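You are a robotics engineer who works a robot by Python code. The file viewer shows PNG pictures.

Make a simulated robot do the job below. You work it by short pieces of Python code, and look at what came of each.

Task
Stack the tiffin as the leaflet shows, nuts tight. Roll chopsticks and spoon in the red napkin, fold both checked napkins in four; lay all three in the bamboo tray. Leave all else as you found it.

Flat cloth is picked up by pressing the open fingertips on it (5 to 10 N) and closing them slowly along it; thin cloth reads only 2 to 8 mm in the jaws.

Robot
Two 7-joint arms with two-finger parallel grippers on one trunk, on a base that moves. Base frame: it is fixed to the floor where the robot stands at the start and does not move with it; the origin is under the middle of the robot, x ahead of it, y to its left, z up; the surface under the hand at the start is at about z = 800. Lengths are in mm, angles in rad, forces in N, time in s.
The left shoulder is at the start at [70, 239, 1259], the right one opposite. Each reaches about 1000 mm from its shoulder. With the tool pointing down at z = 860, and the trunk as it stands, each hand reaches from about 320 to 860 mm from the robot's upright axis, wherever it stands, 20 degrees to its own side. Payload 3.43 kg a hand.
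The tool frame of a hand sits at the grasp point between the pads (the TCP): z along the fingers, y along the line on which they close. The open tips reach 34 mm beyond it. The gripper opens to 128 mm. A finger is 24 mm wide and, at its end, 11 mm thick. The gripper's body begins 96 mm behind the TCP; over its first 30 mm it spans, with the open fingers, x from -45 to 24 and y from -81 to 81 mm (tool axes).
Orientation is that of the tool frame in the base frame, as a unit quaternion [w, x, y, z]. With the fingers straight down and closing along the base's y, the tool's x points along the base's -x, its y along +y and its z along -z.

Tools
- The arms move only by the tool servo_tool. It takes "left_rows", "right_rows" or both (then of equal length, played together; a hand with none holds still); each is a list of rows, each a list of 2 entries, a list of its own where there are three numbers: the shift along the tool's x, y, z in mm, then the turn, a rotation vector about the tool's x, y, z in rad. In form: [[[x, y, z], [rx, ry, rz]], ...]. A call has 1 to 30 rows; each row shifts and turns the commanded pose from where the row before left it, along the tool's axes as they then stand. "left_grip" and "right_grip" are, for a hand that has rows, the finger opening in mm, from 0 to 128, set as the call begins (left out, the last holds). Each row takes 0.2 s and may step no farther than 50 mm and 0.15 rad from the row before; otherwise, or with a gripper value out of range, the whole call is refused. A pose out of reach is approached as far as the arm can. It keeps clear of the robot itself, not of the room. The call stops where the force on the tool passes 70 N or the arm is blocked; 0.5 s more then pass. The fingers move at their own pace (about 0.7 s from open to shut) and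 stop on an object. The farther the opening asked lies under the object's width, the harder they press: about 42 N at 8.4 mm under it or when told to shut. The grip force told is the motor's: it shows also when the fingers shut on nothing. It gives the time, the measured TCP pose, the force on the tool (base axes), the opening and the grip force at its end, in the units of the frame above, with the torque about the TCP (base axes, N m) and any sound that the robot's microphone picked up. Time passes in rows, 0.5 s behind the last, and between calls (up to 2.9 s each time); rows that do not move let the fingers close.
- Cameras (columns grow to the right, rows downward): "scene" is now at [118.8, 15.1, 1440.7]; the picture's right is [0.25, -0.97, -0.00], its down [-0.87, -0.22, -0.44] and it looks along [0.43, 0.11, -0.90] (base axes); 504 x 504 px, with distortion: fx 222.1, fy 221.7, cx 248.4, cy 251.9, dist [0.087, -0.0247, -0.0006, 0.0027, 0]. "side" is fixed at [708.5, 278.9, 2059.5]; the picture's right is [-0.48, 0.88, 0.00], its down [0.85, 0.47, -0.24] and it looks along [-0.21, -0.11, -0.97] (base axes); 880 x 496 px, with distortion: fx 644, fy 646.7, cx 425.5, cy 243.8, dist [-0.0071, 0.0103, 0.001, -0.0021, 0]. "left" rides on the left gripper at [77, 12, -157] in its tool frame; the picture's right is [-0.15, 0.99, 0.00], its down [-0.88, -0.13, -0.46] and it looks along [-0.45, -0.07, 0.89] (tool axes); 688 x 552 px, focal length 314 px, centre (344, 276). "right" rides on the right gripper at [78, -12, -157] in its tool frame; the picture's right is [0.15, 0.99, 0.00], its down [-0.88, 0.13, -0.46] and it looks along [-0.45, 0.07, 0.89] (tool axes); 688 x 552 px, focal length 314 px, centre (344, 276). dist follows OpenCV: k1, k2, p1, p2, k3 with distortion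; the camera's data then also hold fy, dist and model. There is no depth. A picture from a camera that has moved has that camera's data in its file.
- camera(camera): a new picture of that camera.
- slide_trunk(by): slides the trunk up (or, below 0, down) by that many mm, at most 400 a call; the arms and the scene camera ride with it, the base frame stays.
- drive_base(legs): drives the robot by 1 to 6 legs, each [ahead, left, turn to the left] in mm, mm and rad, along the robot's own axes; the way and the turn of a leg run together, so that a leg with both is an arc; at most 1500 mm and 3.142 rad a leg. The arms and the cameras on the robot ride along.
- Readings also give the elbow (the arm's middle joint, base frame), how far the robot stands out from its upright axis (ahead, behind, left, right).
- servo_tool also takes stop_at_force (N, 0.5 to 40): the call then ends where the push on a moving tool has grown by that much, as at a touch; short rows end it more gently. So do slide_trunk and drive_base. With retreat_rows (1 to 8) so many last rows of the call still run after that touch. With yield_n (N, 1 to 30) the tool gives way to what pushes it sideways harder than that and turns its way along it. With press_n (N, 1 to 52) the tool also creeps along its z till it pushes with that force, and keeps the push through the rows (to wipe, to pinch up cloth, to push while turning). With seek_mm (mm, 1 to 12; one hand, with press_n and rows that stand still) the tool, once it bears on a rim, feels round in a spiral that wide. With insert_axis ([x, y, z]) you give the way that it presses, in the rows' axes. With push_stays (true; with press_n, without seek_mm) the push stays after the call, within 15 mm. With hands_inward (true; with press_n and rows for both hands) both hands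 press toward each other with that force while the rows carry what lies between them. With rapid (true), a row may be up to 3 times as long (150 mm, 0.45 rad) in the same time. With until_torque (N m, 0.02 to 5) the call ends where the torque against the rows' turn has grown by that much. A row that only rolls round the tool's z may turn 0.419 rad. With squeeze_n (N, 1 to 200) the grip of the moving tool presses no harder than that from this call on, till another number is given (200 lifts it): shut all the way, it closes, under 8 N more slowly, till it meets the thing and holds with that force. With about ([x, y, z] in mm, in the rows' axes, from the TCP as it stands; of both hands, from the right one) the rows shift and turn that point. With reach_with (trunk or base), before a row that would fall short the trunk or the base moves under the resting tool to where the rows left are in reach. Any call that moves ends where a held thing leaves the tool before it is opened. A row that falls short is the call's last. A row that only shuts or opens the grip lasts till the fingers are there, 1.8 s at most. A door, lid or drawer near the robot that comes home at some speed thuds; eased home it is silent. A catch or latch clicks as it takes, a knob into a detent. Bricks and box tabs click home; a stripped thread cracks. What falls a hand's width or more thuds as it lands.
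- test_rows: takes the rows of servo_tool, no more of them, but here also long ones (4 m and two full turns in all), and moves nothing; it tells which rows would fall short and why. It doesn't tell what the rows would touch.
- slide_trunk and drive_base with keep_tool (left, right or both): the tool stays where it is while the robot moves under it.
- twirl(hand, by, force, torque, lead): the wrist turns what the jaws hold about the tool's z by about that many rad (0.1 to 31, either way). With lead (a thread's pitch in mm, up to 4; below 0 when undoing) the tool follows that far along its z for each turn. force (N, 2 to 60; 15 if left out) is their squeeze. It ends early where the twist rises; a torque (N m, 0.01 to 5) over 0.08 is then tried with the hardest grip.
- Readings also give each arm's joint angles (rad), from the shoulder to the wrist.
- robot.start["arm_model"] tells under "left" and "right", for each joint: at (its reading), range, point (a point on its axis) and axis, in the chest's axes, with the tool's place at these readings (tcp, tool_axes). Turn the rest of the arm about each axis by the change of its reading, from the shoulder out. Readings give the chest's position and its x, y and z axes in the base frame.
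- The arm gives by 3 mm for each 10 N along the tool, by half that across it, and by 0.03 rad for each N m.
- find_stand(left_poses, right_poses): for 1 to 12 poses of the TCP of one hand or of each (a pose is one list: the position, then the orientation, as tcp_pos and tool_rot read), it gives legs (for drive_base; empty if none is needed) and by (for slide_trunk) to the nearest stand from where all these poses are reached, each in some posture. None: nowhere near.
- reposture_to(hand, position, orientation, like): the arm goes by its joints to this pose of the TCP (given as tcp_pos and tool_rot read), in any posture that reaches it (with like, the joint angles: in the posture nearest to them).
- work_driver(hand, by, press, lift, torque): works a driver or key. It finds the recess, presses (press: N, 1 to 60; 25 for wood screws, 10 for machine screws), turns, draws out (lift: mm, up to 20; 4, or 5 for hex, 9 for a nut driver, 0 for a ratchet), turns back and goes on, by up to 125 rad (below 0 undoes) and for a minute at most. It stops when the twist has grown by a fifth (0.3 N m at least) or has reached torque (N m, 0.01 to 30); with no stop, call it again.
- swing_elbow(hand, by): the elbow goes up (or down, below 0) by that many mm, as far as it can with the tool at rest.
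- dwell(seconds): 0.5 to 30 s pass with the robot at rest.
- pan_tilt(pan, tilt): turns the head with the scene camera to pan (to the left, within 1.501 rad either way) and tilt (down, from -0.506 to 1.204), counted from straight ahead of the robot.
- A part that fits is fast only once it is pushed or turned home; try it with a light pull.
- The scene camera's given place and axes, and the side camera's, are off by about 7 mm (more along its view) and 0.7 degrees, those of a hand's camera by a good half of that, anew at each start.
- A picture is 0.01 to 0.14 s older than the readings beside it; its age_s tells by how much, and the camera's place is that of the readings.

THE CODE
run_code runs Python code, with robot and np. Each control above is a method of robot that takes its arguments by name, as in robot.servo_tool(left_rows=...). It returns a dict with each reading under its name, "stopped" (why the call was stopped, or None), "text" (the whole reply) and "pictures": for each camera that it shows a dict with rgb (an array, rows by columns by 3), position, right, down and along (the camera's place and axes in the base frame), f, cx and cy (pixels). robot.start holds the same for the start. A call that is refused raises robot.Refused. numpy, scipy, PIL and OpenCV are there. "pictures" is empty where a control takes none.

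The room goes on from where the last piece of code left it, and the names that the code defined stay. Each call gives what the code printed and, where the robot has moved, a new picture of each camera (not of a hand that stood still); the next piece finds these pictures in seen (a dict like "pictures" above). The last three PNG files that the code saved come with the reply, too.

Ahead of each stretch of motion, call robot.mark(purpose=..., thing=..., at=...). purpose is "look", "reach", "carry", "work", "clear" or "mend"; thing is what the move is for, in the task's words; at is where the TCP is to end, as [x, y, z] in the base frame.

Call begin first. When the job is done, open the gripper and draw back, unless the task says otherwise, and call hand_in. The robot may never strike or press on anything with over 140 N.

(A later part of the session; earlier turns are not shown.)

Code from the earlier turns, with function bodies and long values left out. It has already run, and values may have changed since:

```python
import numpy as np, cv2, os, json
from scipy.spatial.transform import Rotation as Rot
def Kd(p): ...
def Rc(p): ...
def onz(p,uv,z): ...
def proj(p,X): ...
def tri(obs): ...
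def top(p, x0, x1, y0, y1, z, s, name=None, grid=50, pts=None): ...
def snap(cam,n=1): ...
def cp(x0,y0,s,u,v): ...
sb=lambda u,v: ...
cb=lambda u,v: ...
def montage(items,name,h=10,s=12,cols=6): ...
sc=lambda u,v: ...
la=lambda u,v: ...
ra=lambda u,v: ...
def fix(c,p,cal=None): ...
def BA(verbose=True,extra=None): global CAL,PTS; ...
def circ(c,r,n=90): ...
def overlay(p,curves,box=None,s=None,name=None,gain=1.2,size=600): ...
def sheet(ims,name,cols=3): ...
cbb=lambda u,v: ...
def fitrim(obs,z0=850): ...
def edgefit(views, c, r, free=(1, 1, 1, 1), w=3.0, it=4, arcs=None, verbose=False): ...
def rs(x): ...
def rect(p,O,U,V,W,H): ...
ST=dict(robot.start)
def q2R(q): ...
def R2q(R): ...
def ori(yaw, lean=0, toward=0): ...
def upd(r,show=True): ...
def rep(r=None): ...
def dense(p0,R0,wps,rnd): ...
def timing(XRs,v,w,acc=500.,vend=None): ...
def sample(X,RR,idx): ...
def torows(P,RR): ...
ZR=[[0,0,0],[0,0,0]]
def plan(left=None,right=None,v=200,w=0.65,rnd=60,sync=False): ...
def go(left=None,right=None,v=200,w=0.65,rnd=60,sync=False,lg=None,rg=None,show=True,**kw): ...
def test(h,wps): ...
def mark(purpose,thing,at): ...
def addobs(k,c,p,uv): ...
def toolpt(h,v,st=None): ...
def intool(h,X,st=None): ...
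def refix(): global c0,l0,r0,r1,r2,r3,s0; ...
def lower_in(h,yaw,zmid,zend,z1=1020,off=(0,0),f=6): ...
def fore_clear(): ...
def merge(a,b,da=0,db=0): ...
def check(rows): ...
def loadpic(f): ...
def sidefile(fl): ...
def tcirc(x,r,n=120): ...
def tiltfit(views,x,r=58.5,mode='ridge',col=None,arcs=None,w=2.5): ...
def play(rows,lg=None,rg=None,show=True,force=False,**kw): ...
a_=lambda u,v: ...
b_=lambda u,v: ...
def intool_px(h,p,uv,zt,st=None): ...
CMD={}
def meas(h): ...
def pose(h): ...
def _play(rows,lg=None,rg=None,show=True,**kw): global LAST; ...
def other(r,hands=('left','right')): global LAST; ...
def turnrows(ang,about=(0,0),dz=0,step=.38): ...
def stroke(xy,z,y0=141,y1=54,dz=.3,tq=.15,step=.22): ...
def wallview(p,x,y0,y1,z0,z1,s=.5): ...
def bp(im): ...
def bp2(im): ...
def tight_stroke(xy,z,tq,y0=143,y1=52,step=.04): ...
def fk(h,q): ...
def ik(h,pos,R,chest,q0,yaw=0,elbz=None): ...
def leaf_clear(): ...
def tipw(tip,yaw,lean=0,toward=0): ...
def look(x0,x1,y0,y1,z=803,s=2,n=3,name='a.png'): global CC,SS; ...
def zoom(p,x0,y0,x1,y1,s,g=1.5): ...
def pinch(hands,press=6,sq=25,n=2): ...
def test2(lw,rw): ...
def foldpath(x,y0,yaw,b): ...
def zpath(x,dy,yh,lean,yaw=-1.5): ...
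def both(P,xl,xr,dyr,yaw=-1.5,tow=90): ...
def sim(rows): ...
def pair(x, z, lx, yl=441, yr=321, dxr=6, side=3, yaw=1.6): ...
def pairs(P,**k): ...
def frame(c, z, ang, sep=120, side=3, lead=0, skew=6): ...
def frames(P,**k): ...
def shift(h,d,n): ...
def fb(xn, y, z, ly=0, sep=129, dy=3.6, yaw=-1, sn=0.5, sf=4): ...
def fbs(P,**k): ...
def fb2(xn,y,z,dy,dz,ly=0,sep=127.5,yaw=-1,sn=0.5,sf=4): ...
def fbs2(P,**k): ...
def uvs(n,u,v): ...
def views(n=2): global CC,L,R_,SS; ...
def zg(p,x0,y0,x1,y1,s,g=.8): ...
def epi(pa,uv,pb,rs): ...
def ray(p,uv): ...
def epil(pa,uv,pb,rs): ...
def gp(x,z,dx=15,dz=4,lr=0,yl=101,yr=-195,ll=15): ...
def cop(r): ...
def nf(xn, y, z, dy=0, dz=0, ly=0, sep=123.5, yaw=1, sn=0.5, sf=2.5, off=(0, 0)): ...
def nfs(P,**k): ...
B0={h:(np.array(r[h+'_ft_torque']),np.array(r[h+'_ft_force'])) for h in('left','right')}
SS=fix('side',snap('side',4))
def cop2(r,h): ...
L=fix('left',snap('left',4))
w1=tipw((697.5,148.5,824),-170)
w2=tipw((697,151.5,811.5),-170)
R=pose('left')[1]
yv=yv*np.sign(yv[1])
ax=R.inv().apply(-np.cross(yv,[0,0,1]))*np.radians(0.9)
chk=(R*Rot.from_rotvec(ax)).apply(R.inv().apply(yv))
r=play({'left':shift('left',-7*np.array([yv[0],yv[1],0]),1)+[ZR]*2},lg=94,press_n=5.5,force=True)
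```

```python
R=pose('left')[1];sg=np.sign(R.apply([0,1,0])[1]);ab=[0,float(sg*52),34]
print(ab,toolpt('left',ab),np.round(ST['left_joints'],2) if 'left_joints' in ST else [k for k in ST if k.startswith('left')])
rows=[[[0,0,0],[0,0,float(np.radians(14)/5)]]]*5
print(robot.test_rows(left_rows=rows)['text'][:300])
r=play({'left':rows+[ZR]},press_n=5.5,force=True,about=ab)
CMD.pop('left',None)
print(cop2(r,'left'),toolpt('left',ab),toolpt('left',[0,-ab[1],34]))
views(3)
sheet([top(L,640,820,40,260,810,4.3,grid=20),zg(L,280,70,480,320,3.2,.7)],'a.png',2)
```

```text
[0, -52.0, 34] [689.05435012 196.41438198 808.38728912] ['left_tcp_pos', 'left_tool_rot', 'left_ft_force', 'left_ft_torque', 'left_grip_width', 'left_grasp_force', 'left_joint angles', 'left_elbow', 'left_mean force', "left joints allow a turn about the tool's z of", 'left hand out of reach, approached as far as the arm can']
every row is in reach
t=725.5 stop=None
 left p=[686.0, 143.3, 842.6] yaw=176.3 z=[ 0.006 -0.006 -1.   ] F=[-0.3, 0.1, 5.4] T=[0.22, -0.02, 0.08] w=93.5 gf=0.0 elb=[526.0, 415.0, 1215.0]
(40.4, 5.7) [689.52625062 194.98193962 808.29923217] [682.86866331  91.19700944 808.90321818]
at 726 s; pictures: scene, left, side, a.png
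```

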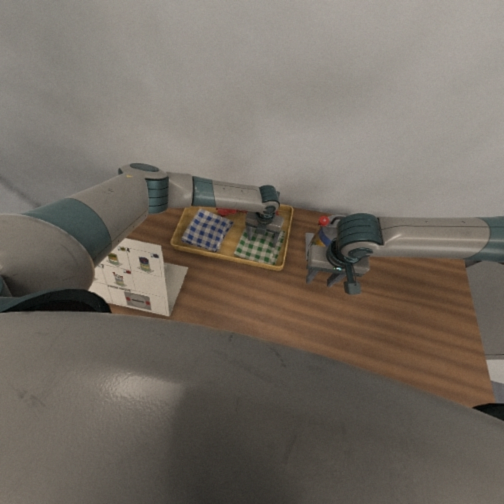

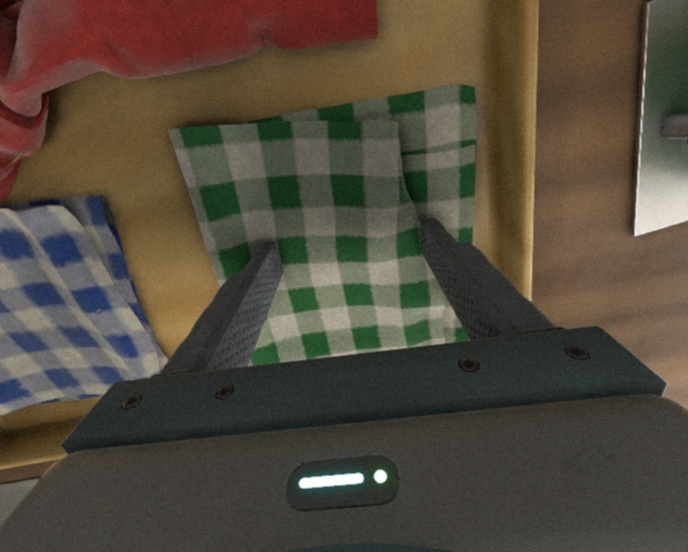

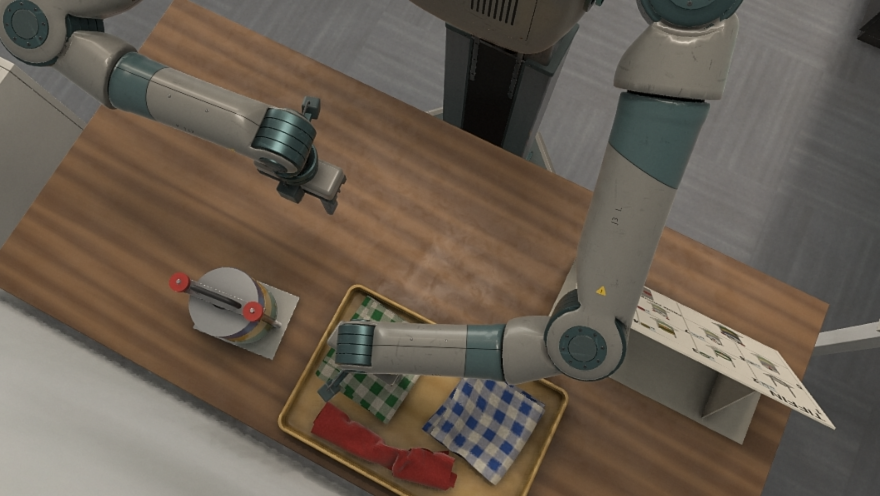

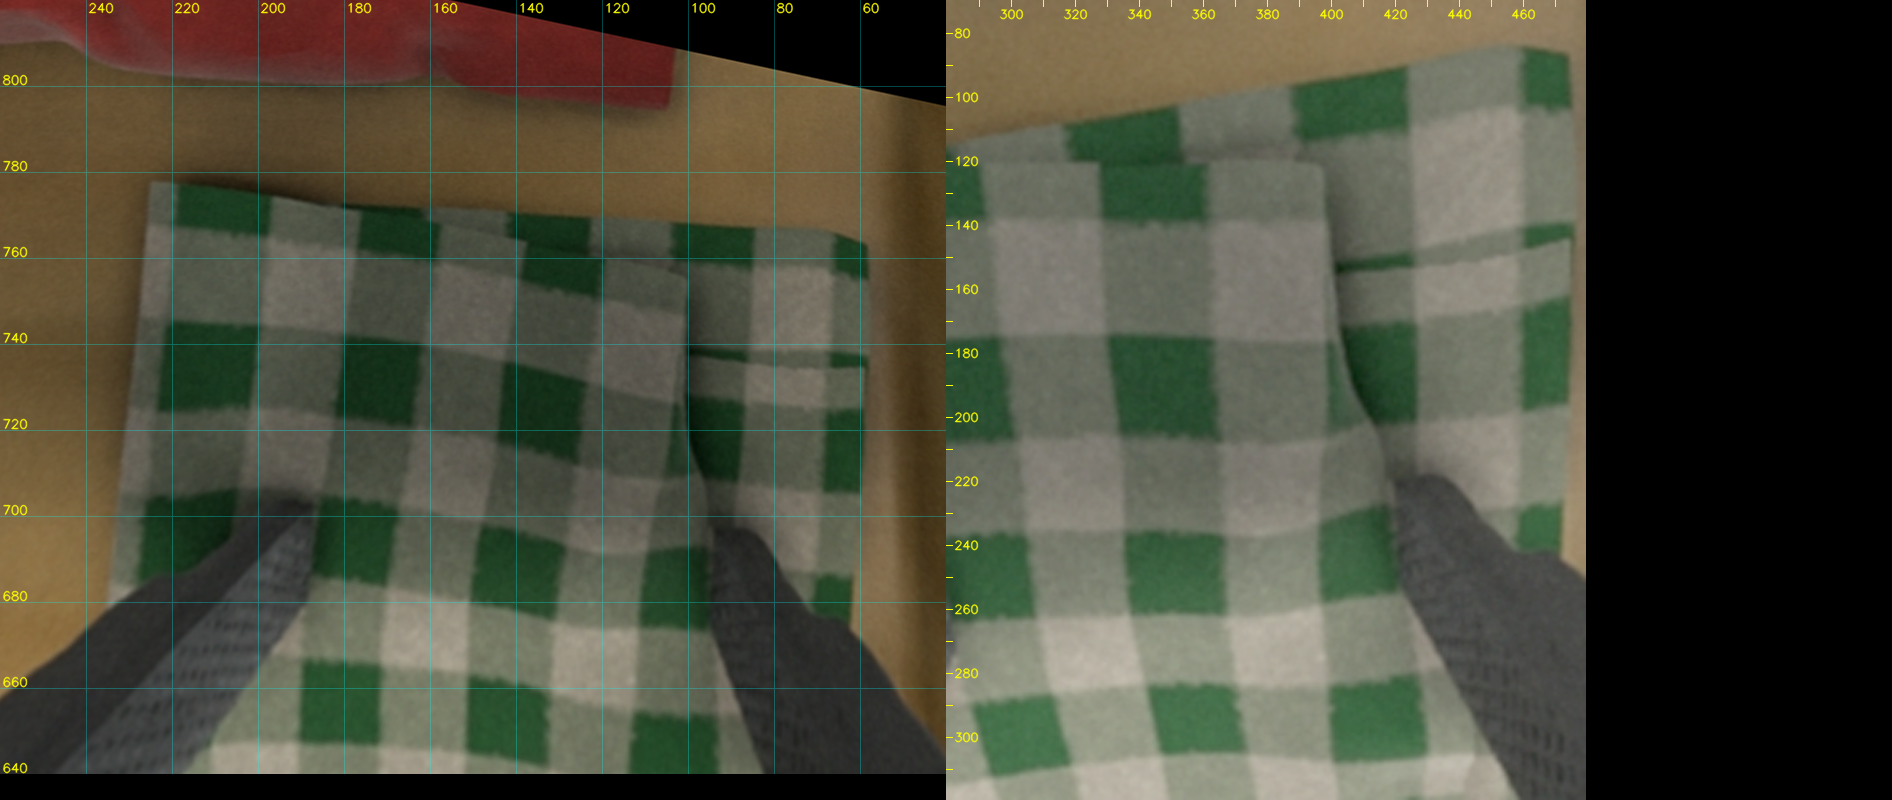

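```python
rows=[[[0,0,0],[0,0,float(-np.radians(6.3)/3)]]]*3
r=play({'left':rows},press_n=5.5,force=True,about=ab,show=False)
CMD.pop('left',None)
p0=toolpt('left',[0,0,34]);yaw=-177.5
w1=tipw((p0[0],p0[1],828),yaw);w2=tipw((722,172,832),yaw)
mark('reach','green checked napkin',w2[0])
r=go(left=[w1],v=70,show=False)
r=go(left=[w2],v=80,lg=72)
views(3)
sheet([top(L,640,820,40,260,810,4.3,grid=20),top(SS,580,820,40,260,810,3.2,grid=20)],'a.png',2)
```

```text
t=729.6 stop=None
 left p=[722.1, 172.5, 864.6] yaw=-177.4 z=[-0.006 -0.006 -1.   ] F=[-0.5, -0.2, -0.6] T=[0.01, -0.1, 0.02] w=71.8 gf=0.1 elb=[531.0, 426.0, 1229.0]
at 730 s; pictures: scene, left, side, a.png
```

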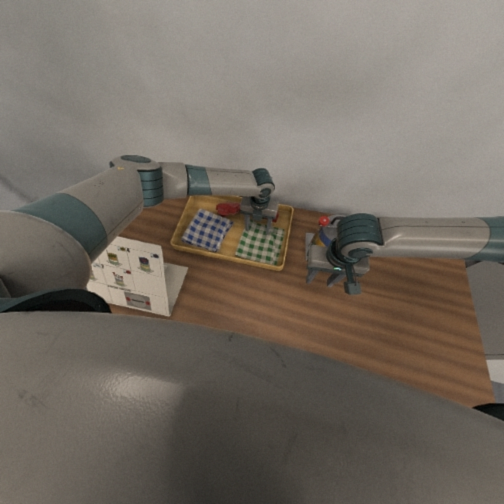

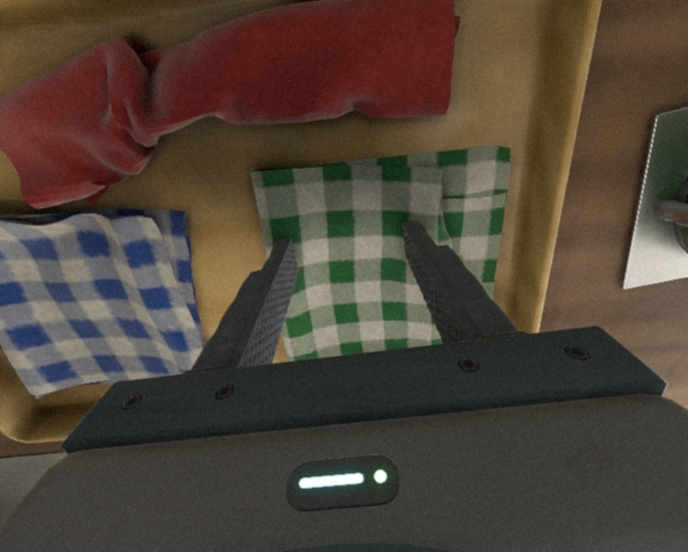

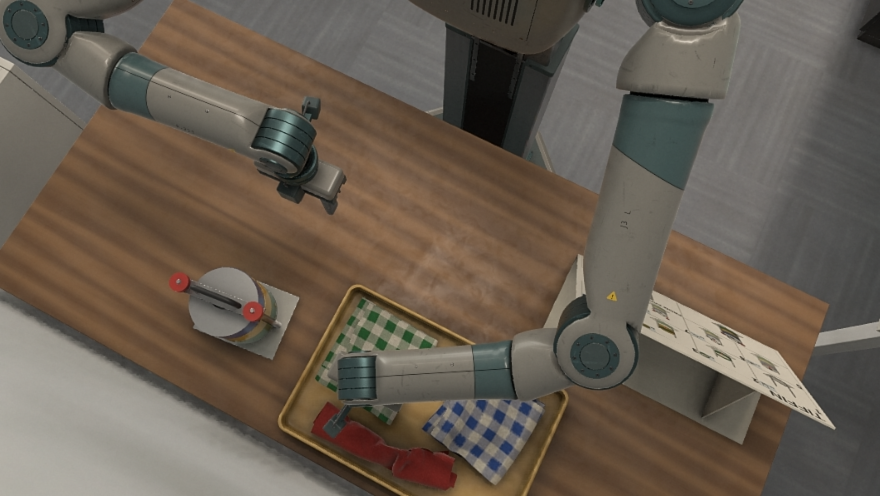

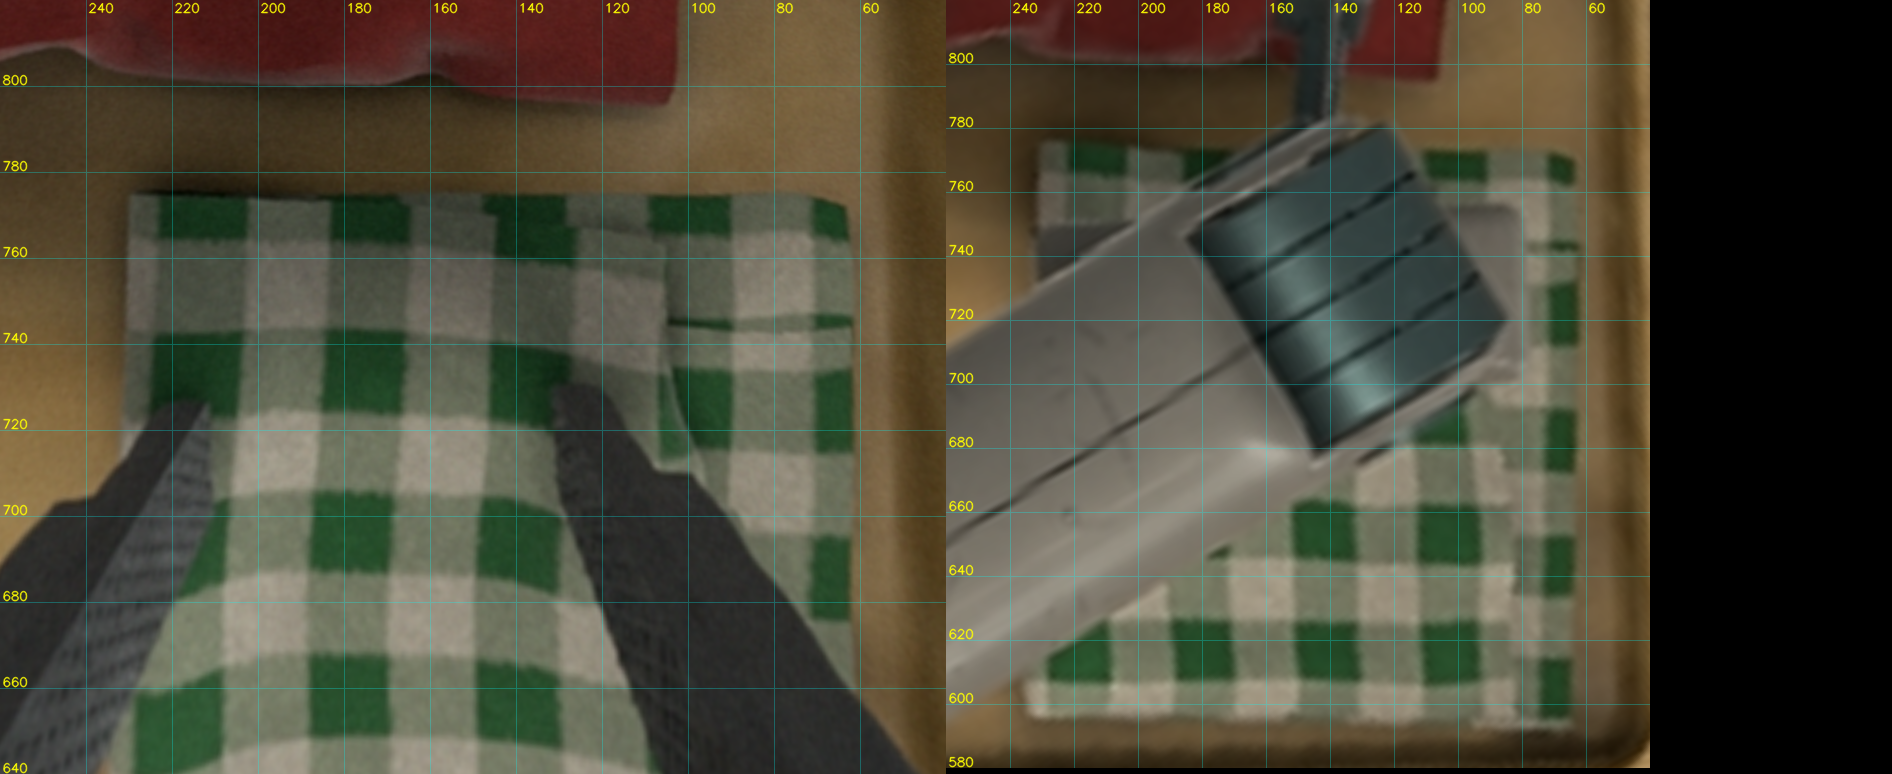

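```python
B0['left']=(np.array(ST['left_ft_torque']),np.array(ST['left_ft_force']))
w2=tipw((724,163.5,812),-178,0.25,-90)
mark('work','green checked napkin',w2[0])
r=go(left=[tipw((724,164,822),-178,0.25,-90),w2],v=45,rnd=5,lg=68,show=False)
r=play({'left':[ZR]*3},press_n=5,force=True)
CMD.pop('left',None)
print(cop2(r,'left'),toolpt('left',[0,0,34]))
views(3)
sheet([top(L,640,820,40,260,810,4.3,grid=20),zg(L,280,110,530,350,3.2,.7)],'a.png',2)
```

```text
t=731.6 stop=None
 left p=[724.2, 164.1, 844.7] yaw=-177.9 z=[-0.006 -0.008 -1.   ] F=[-0.8, 0.5, 3.9] T=[-0.19, -0.09, 0.03] w=67.5 gf=0.0 elb=[530.0, 410.0, 1219.0]
(-49.7, 4.5) [724.00096546 163.82442418 810.70169941]
at 732 s; pictures: scene, left, side, a.png
```

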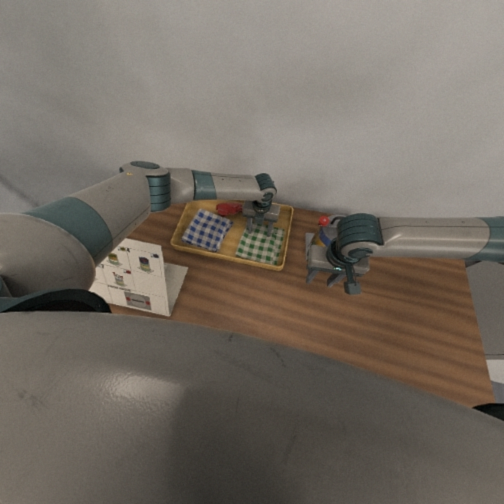

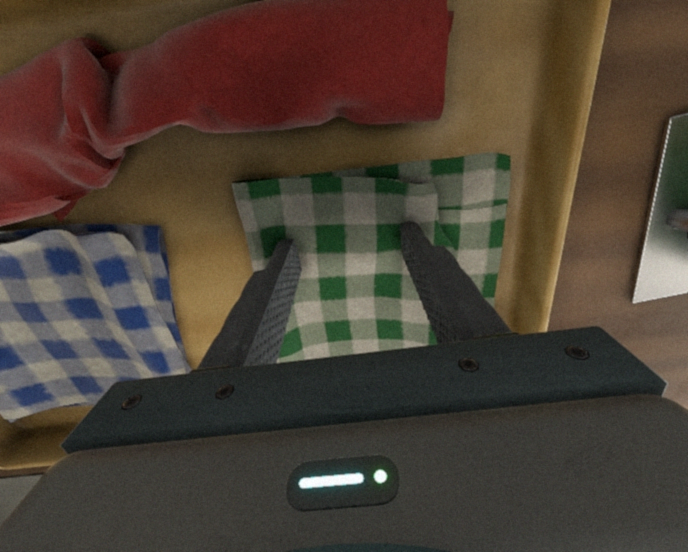

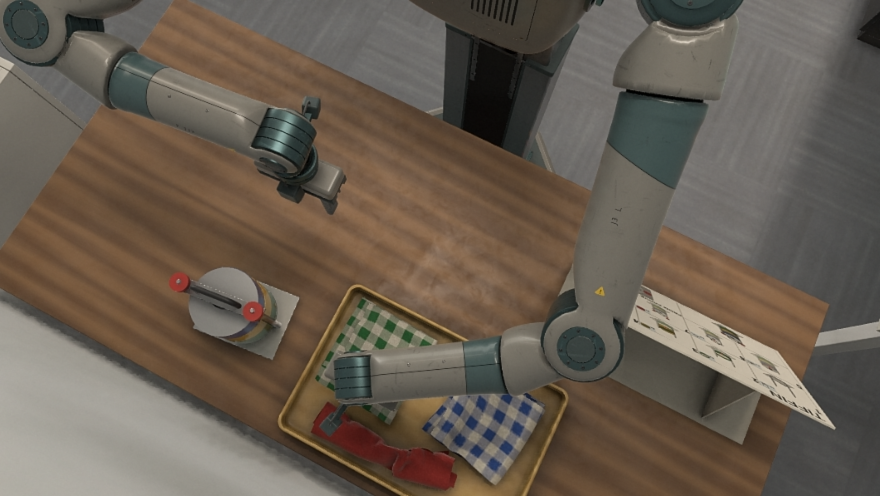

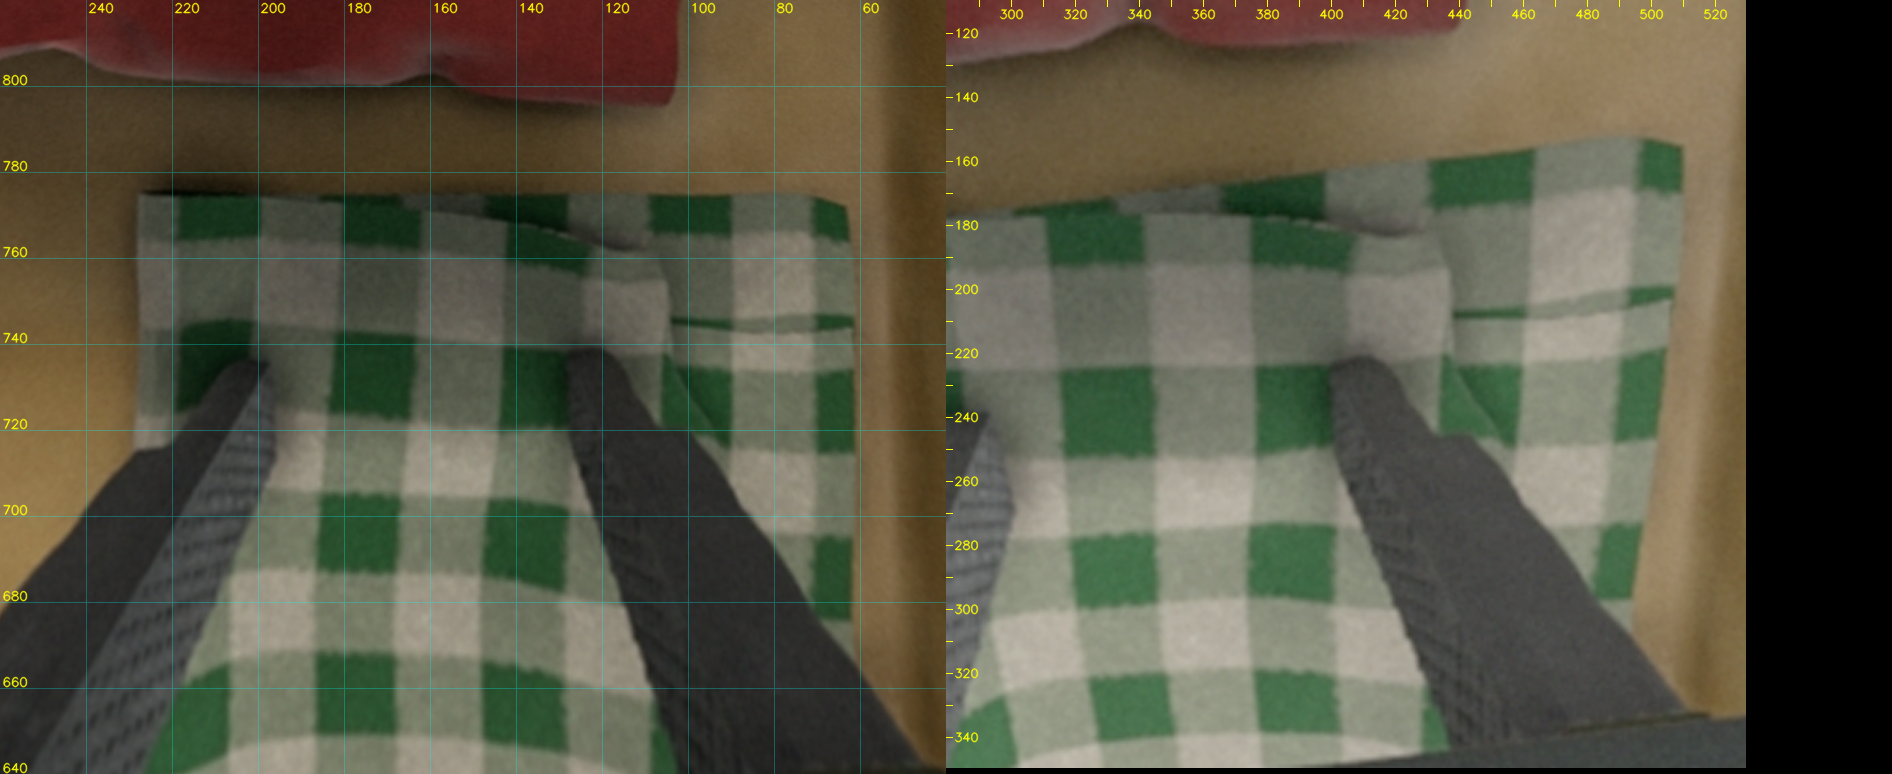

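```python
R=pose('left')[1];yv=R.apply([0,1,0]);yv=yv*np.sign(yv[1]);yv[2]=0
r=play({'left':shift('left',7*yv,1)+[ZR]*2},lg=54,press_n=5,force=True)
CMD.pop('left',None)
print(cop2(r,'left'),toolpt('left',[0,0,34]))
views(3)
sheet([top(L,640,820,40,260,810,4.3,grid=20),zg(L,280,110,530,350,3.2,.7)],'a.png',2)
```

```text
t=732.9 stop=None
 left p=[723.4, 170.7, 843.3] yaw=-178.1 z=[-0.002 -0.004 -1.   ] F=[0.0, -0.7, 3.0] T=[-0.05, -0.09, 0.0] w=53.5 gf=0.5 elb=[528.0, 415.0, 1219.0]
(-11.9, 3.6) [723.33433131 170.56288431 809.3003399 ]
at 733 s; pictures: scene, left, side, a.png
```

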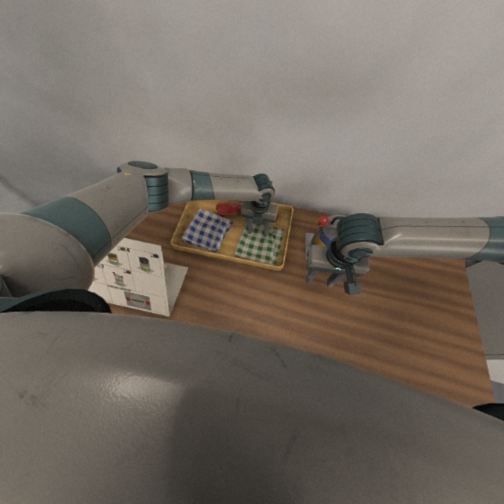

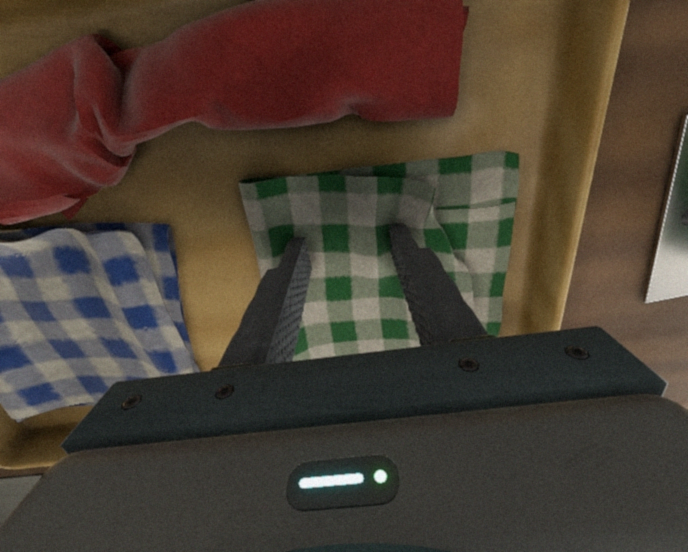

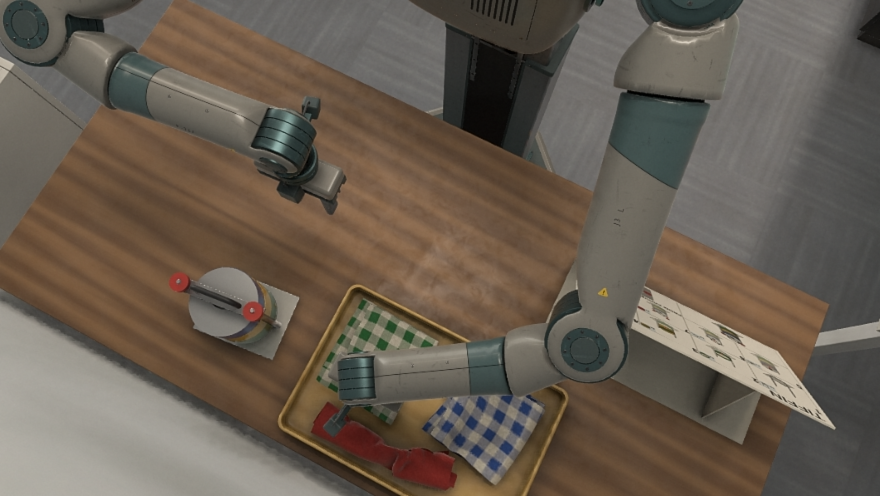

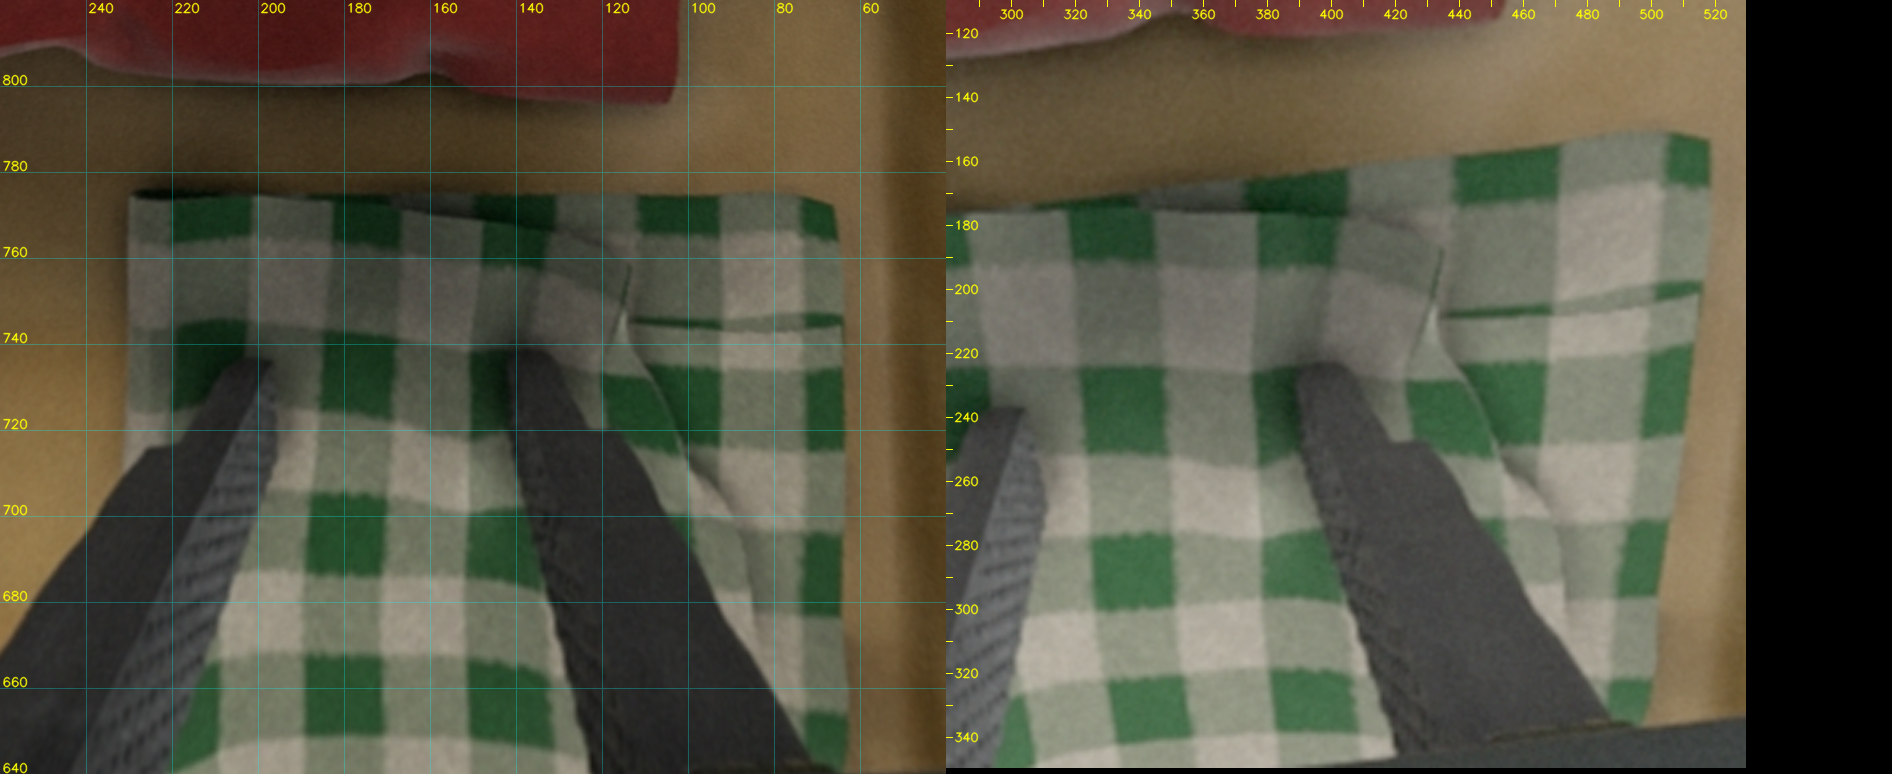

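```python
r=play({'left':shift('left',7*yv,1)+[ZR]*2},lg=40,press_n=5,force=True)
CMD.pop('left',None)
print(cop2(r,'left'),toolpt('left',[0,0,34]))
views(3)
sheet([top(L,640,820,40,260,810,4.3,grid=20),zg(L,340,130,540,350,4,.7)],'a.png',2)
```

```text
t=733.8 stop=None
 left p=[723.6, 177.0, 842.9] yaw=-178.1 z=[-0.002 -0.004 -1.   ] F=[-0.5, -1.6, 4.1] T=[-0.01, -0.16, 0.01] w=39.5 gf=0.0 elb=[527.0, 420.0, 1219.0]
(5.9, 4.7) [723.53433131 176.86288431 808.9003399 ]
at 734 s; pictures: scene, left, side, a.png
```

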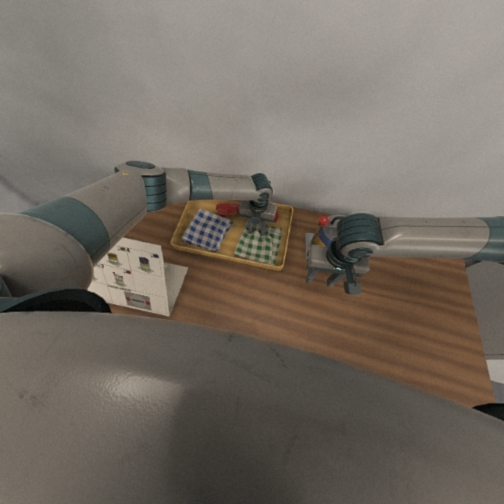

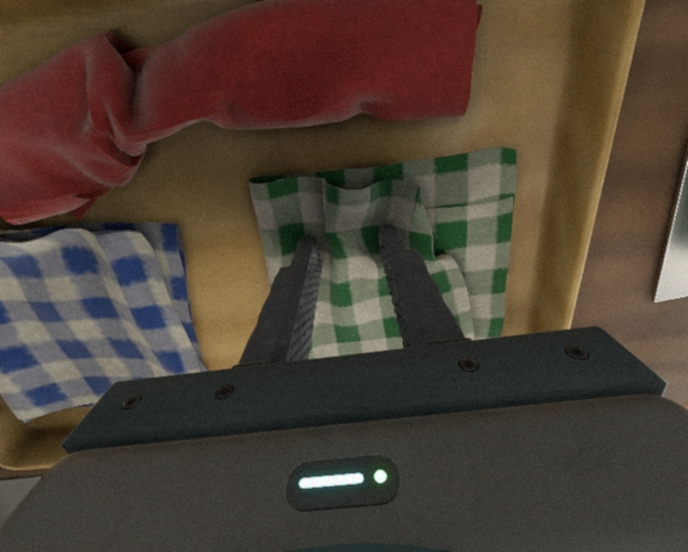

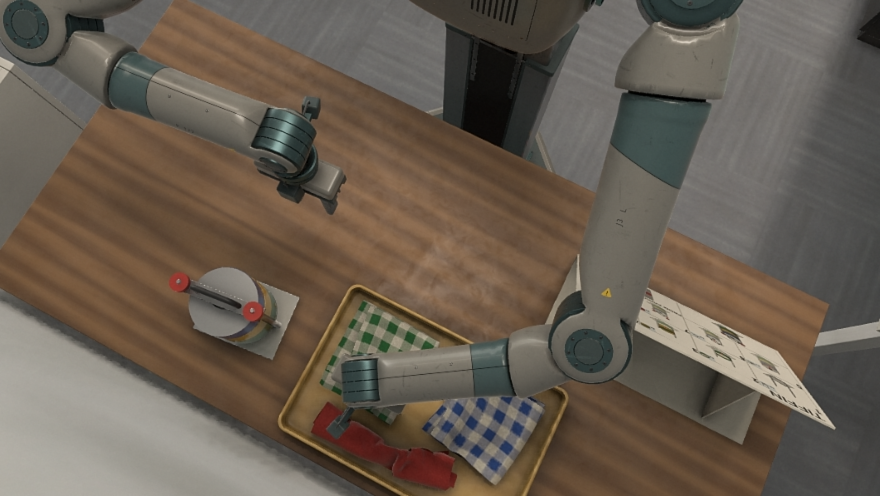

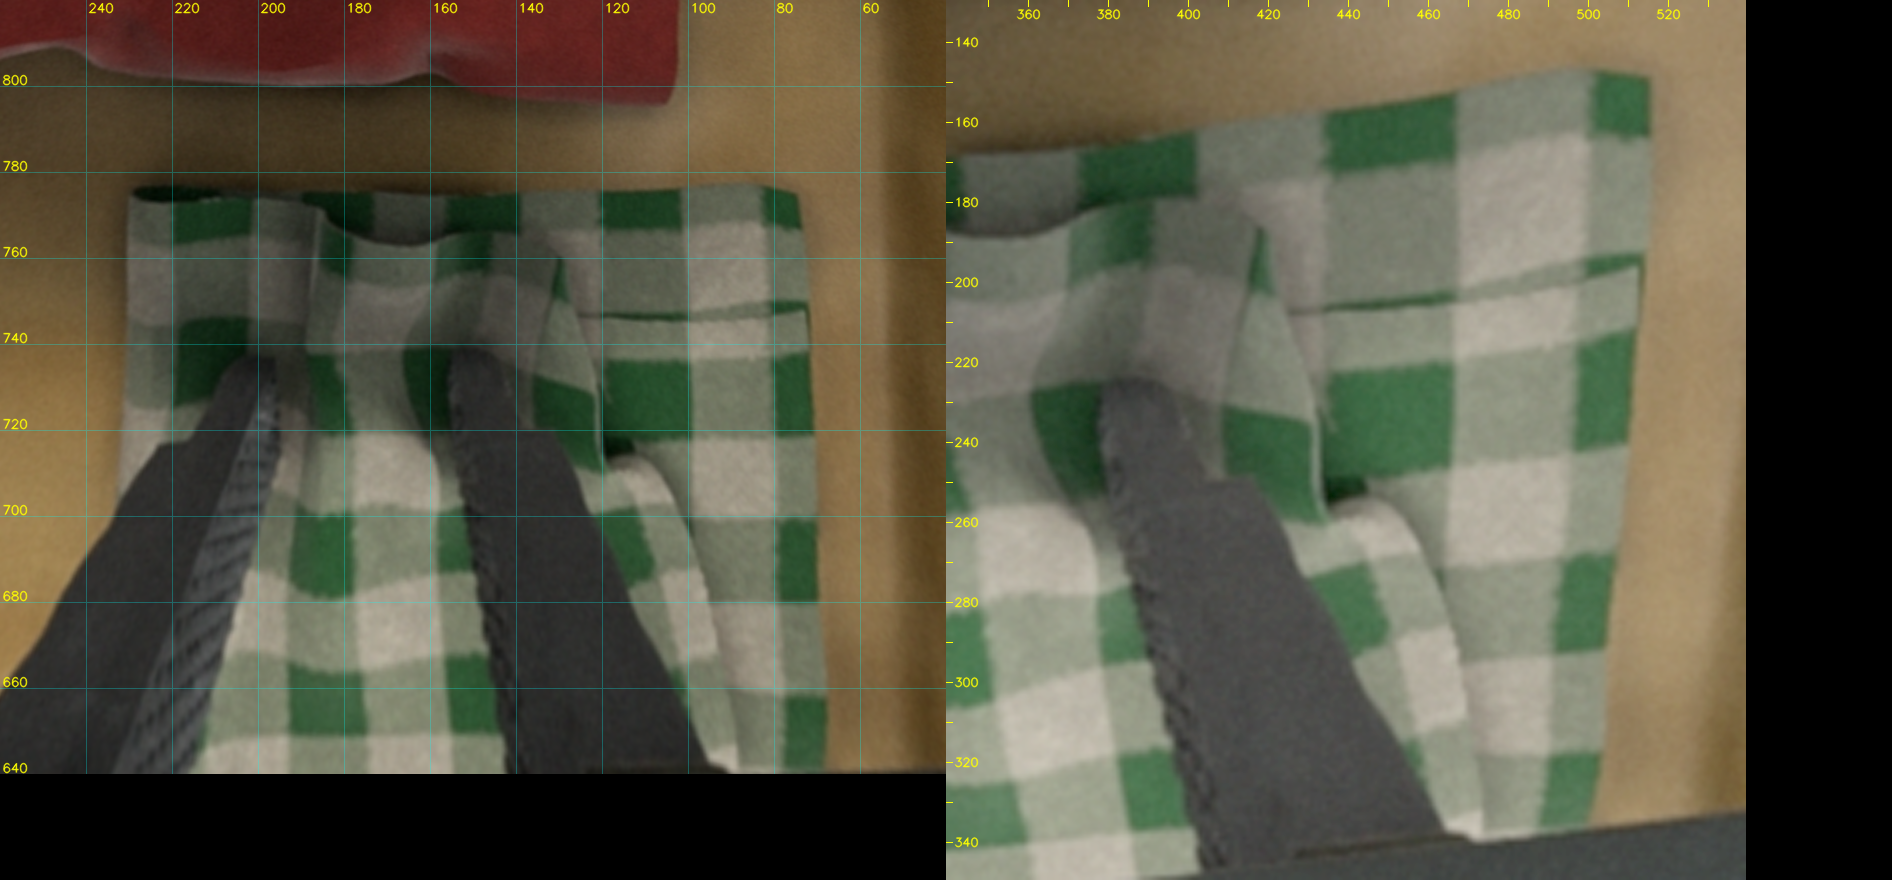

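```python
L=fix('left',snap('left',8));CC=fix('scene',snap('scene',8))
im=zg(L,385,165,485,300,8,.8)
sheet([im,zg(CC,232,205,290,268,16,.8)],'a.png',2)
```

```text
at 734 s; pictures: a.png
```

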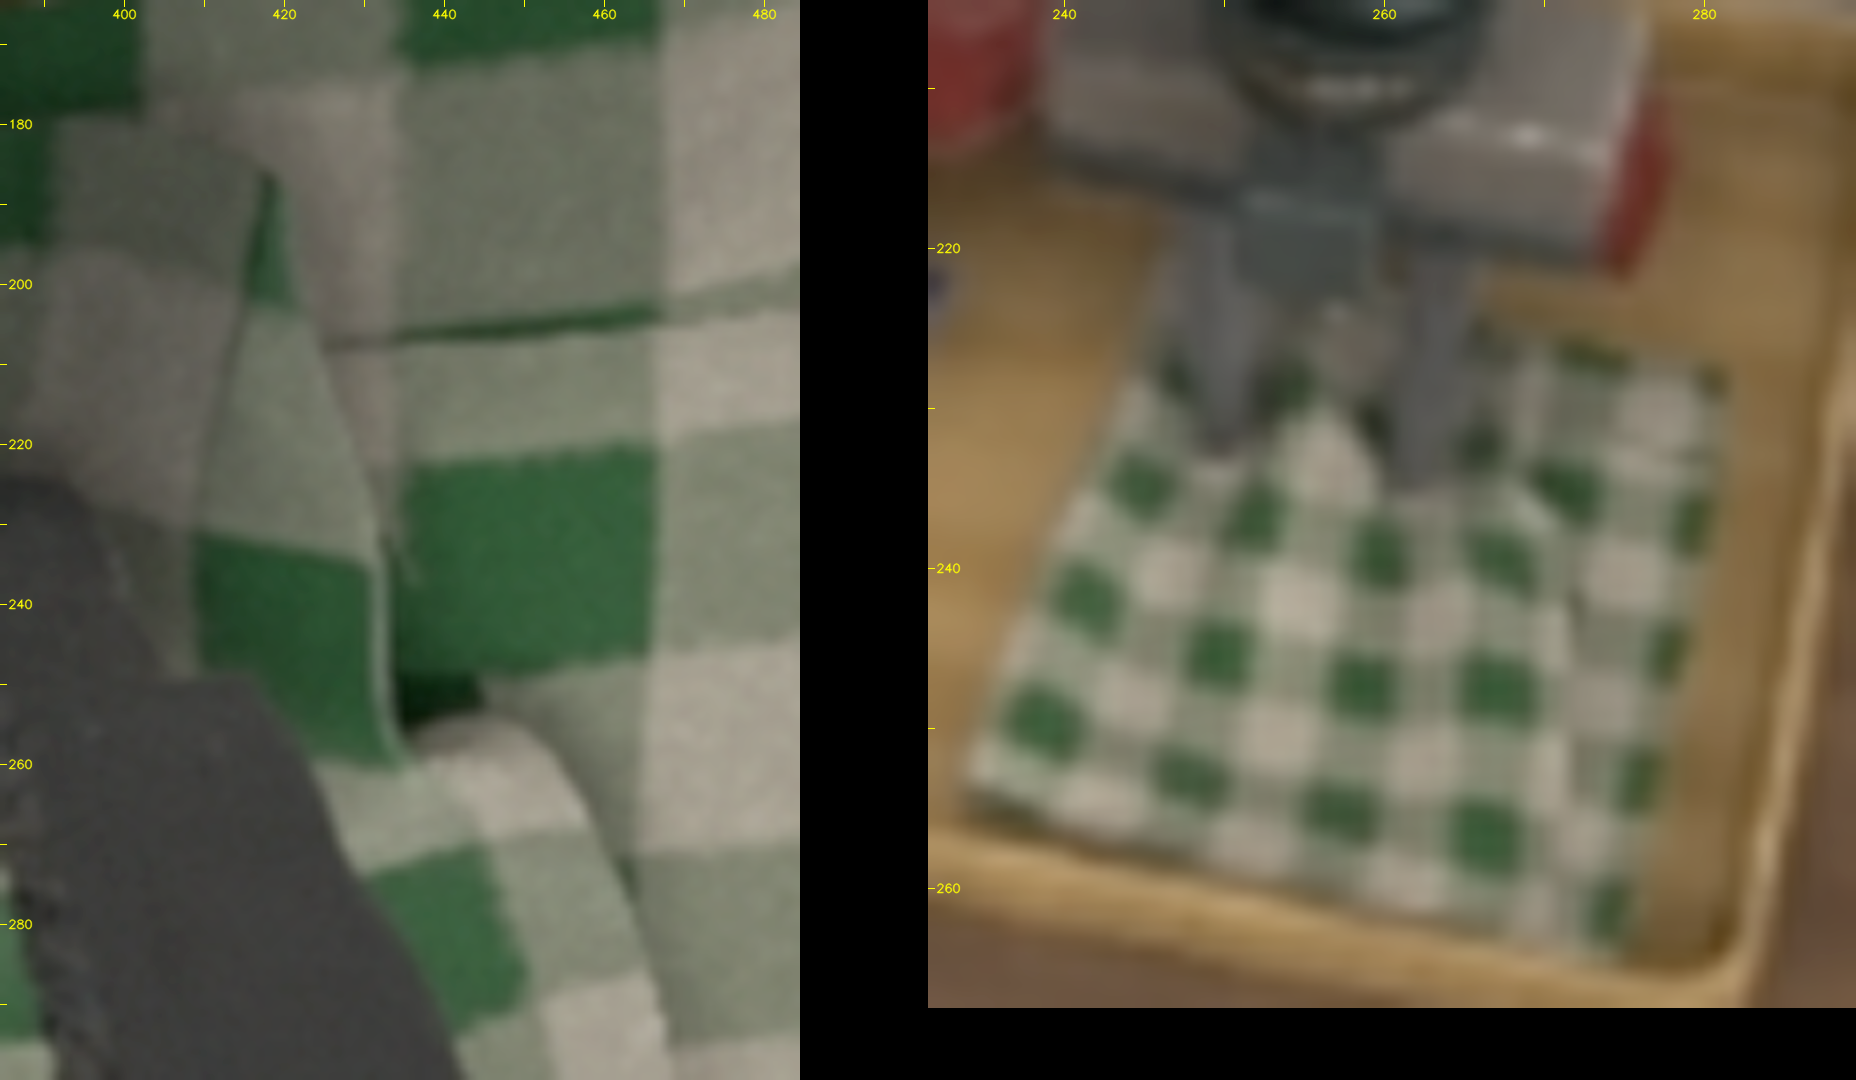

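```python
w=tipw((724,176,821),-178)
mark('reach','green checked napkin',w[0])
r=go(left=[w],v=40)
views(3)
sheet([top(L,640,820,40,260,810,4.3,grid=20),zg(CC,232,205,290,268,12,.8)],'a.png',2)
```

```text
t=734.7 stop=None
 left p=[723.1, 177.2, 852.9] yaw=-178.1 z=[-0.002 -0.004 -1.   ] F=[0.1, -0.2, -0.7] T=[0.0, 0.02, 0.0] w=39.5 gf=0.1 elb=[528.0, 424.0, 1224.0]
at 735 s; pictures: scene, left, side, a.png
```

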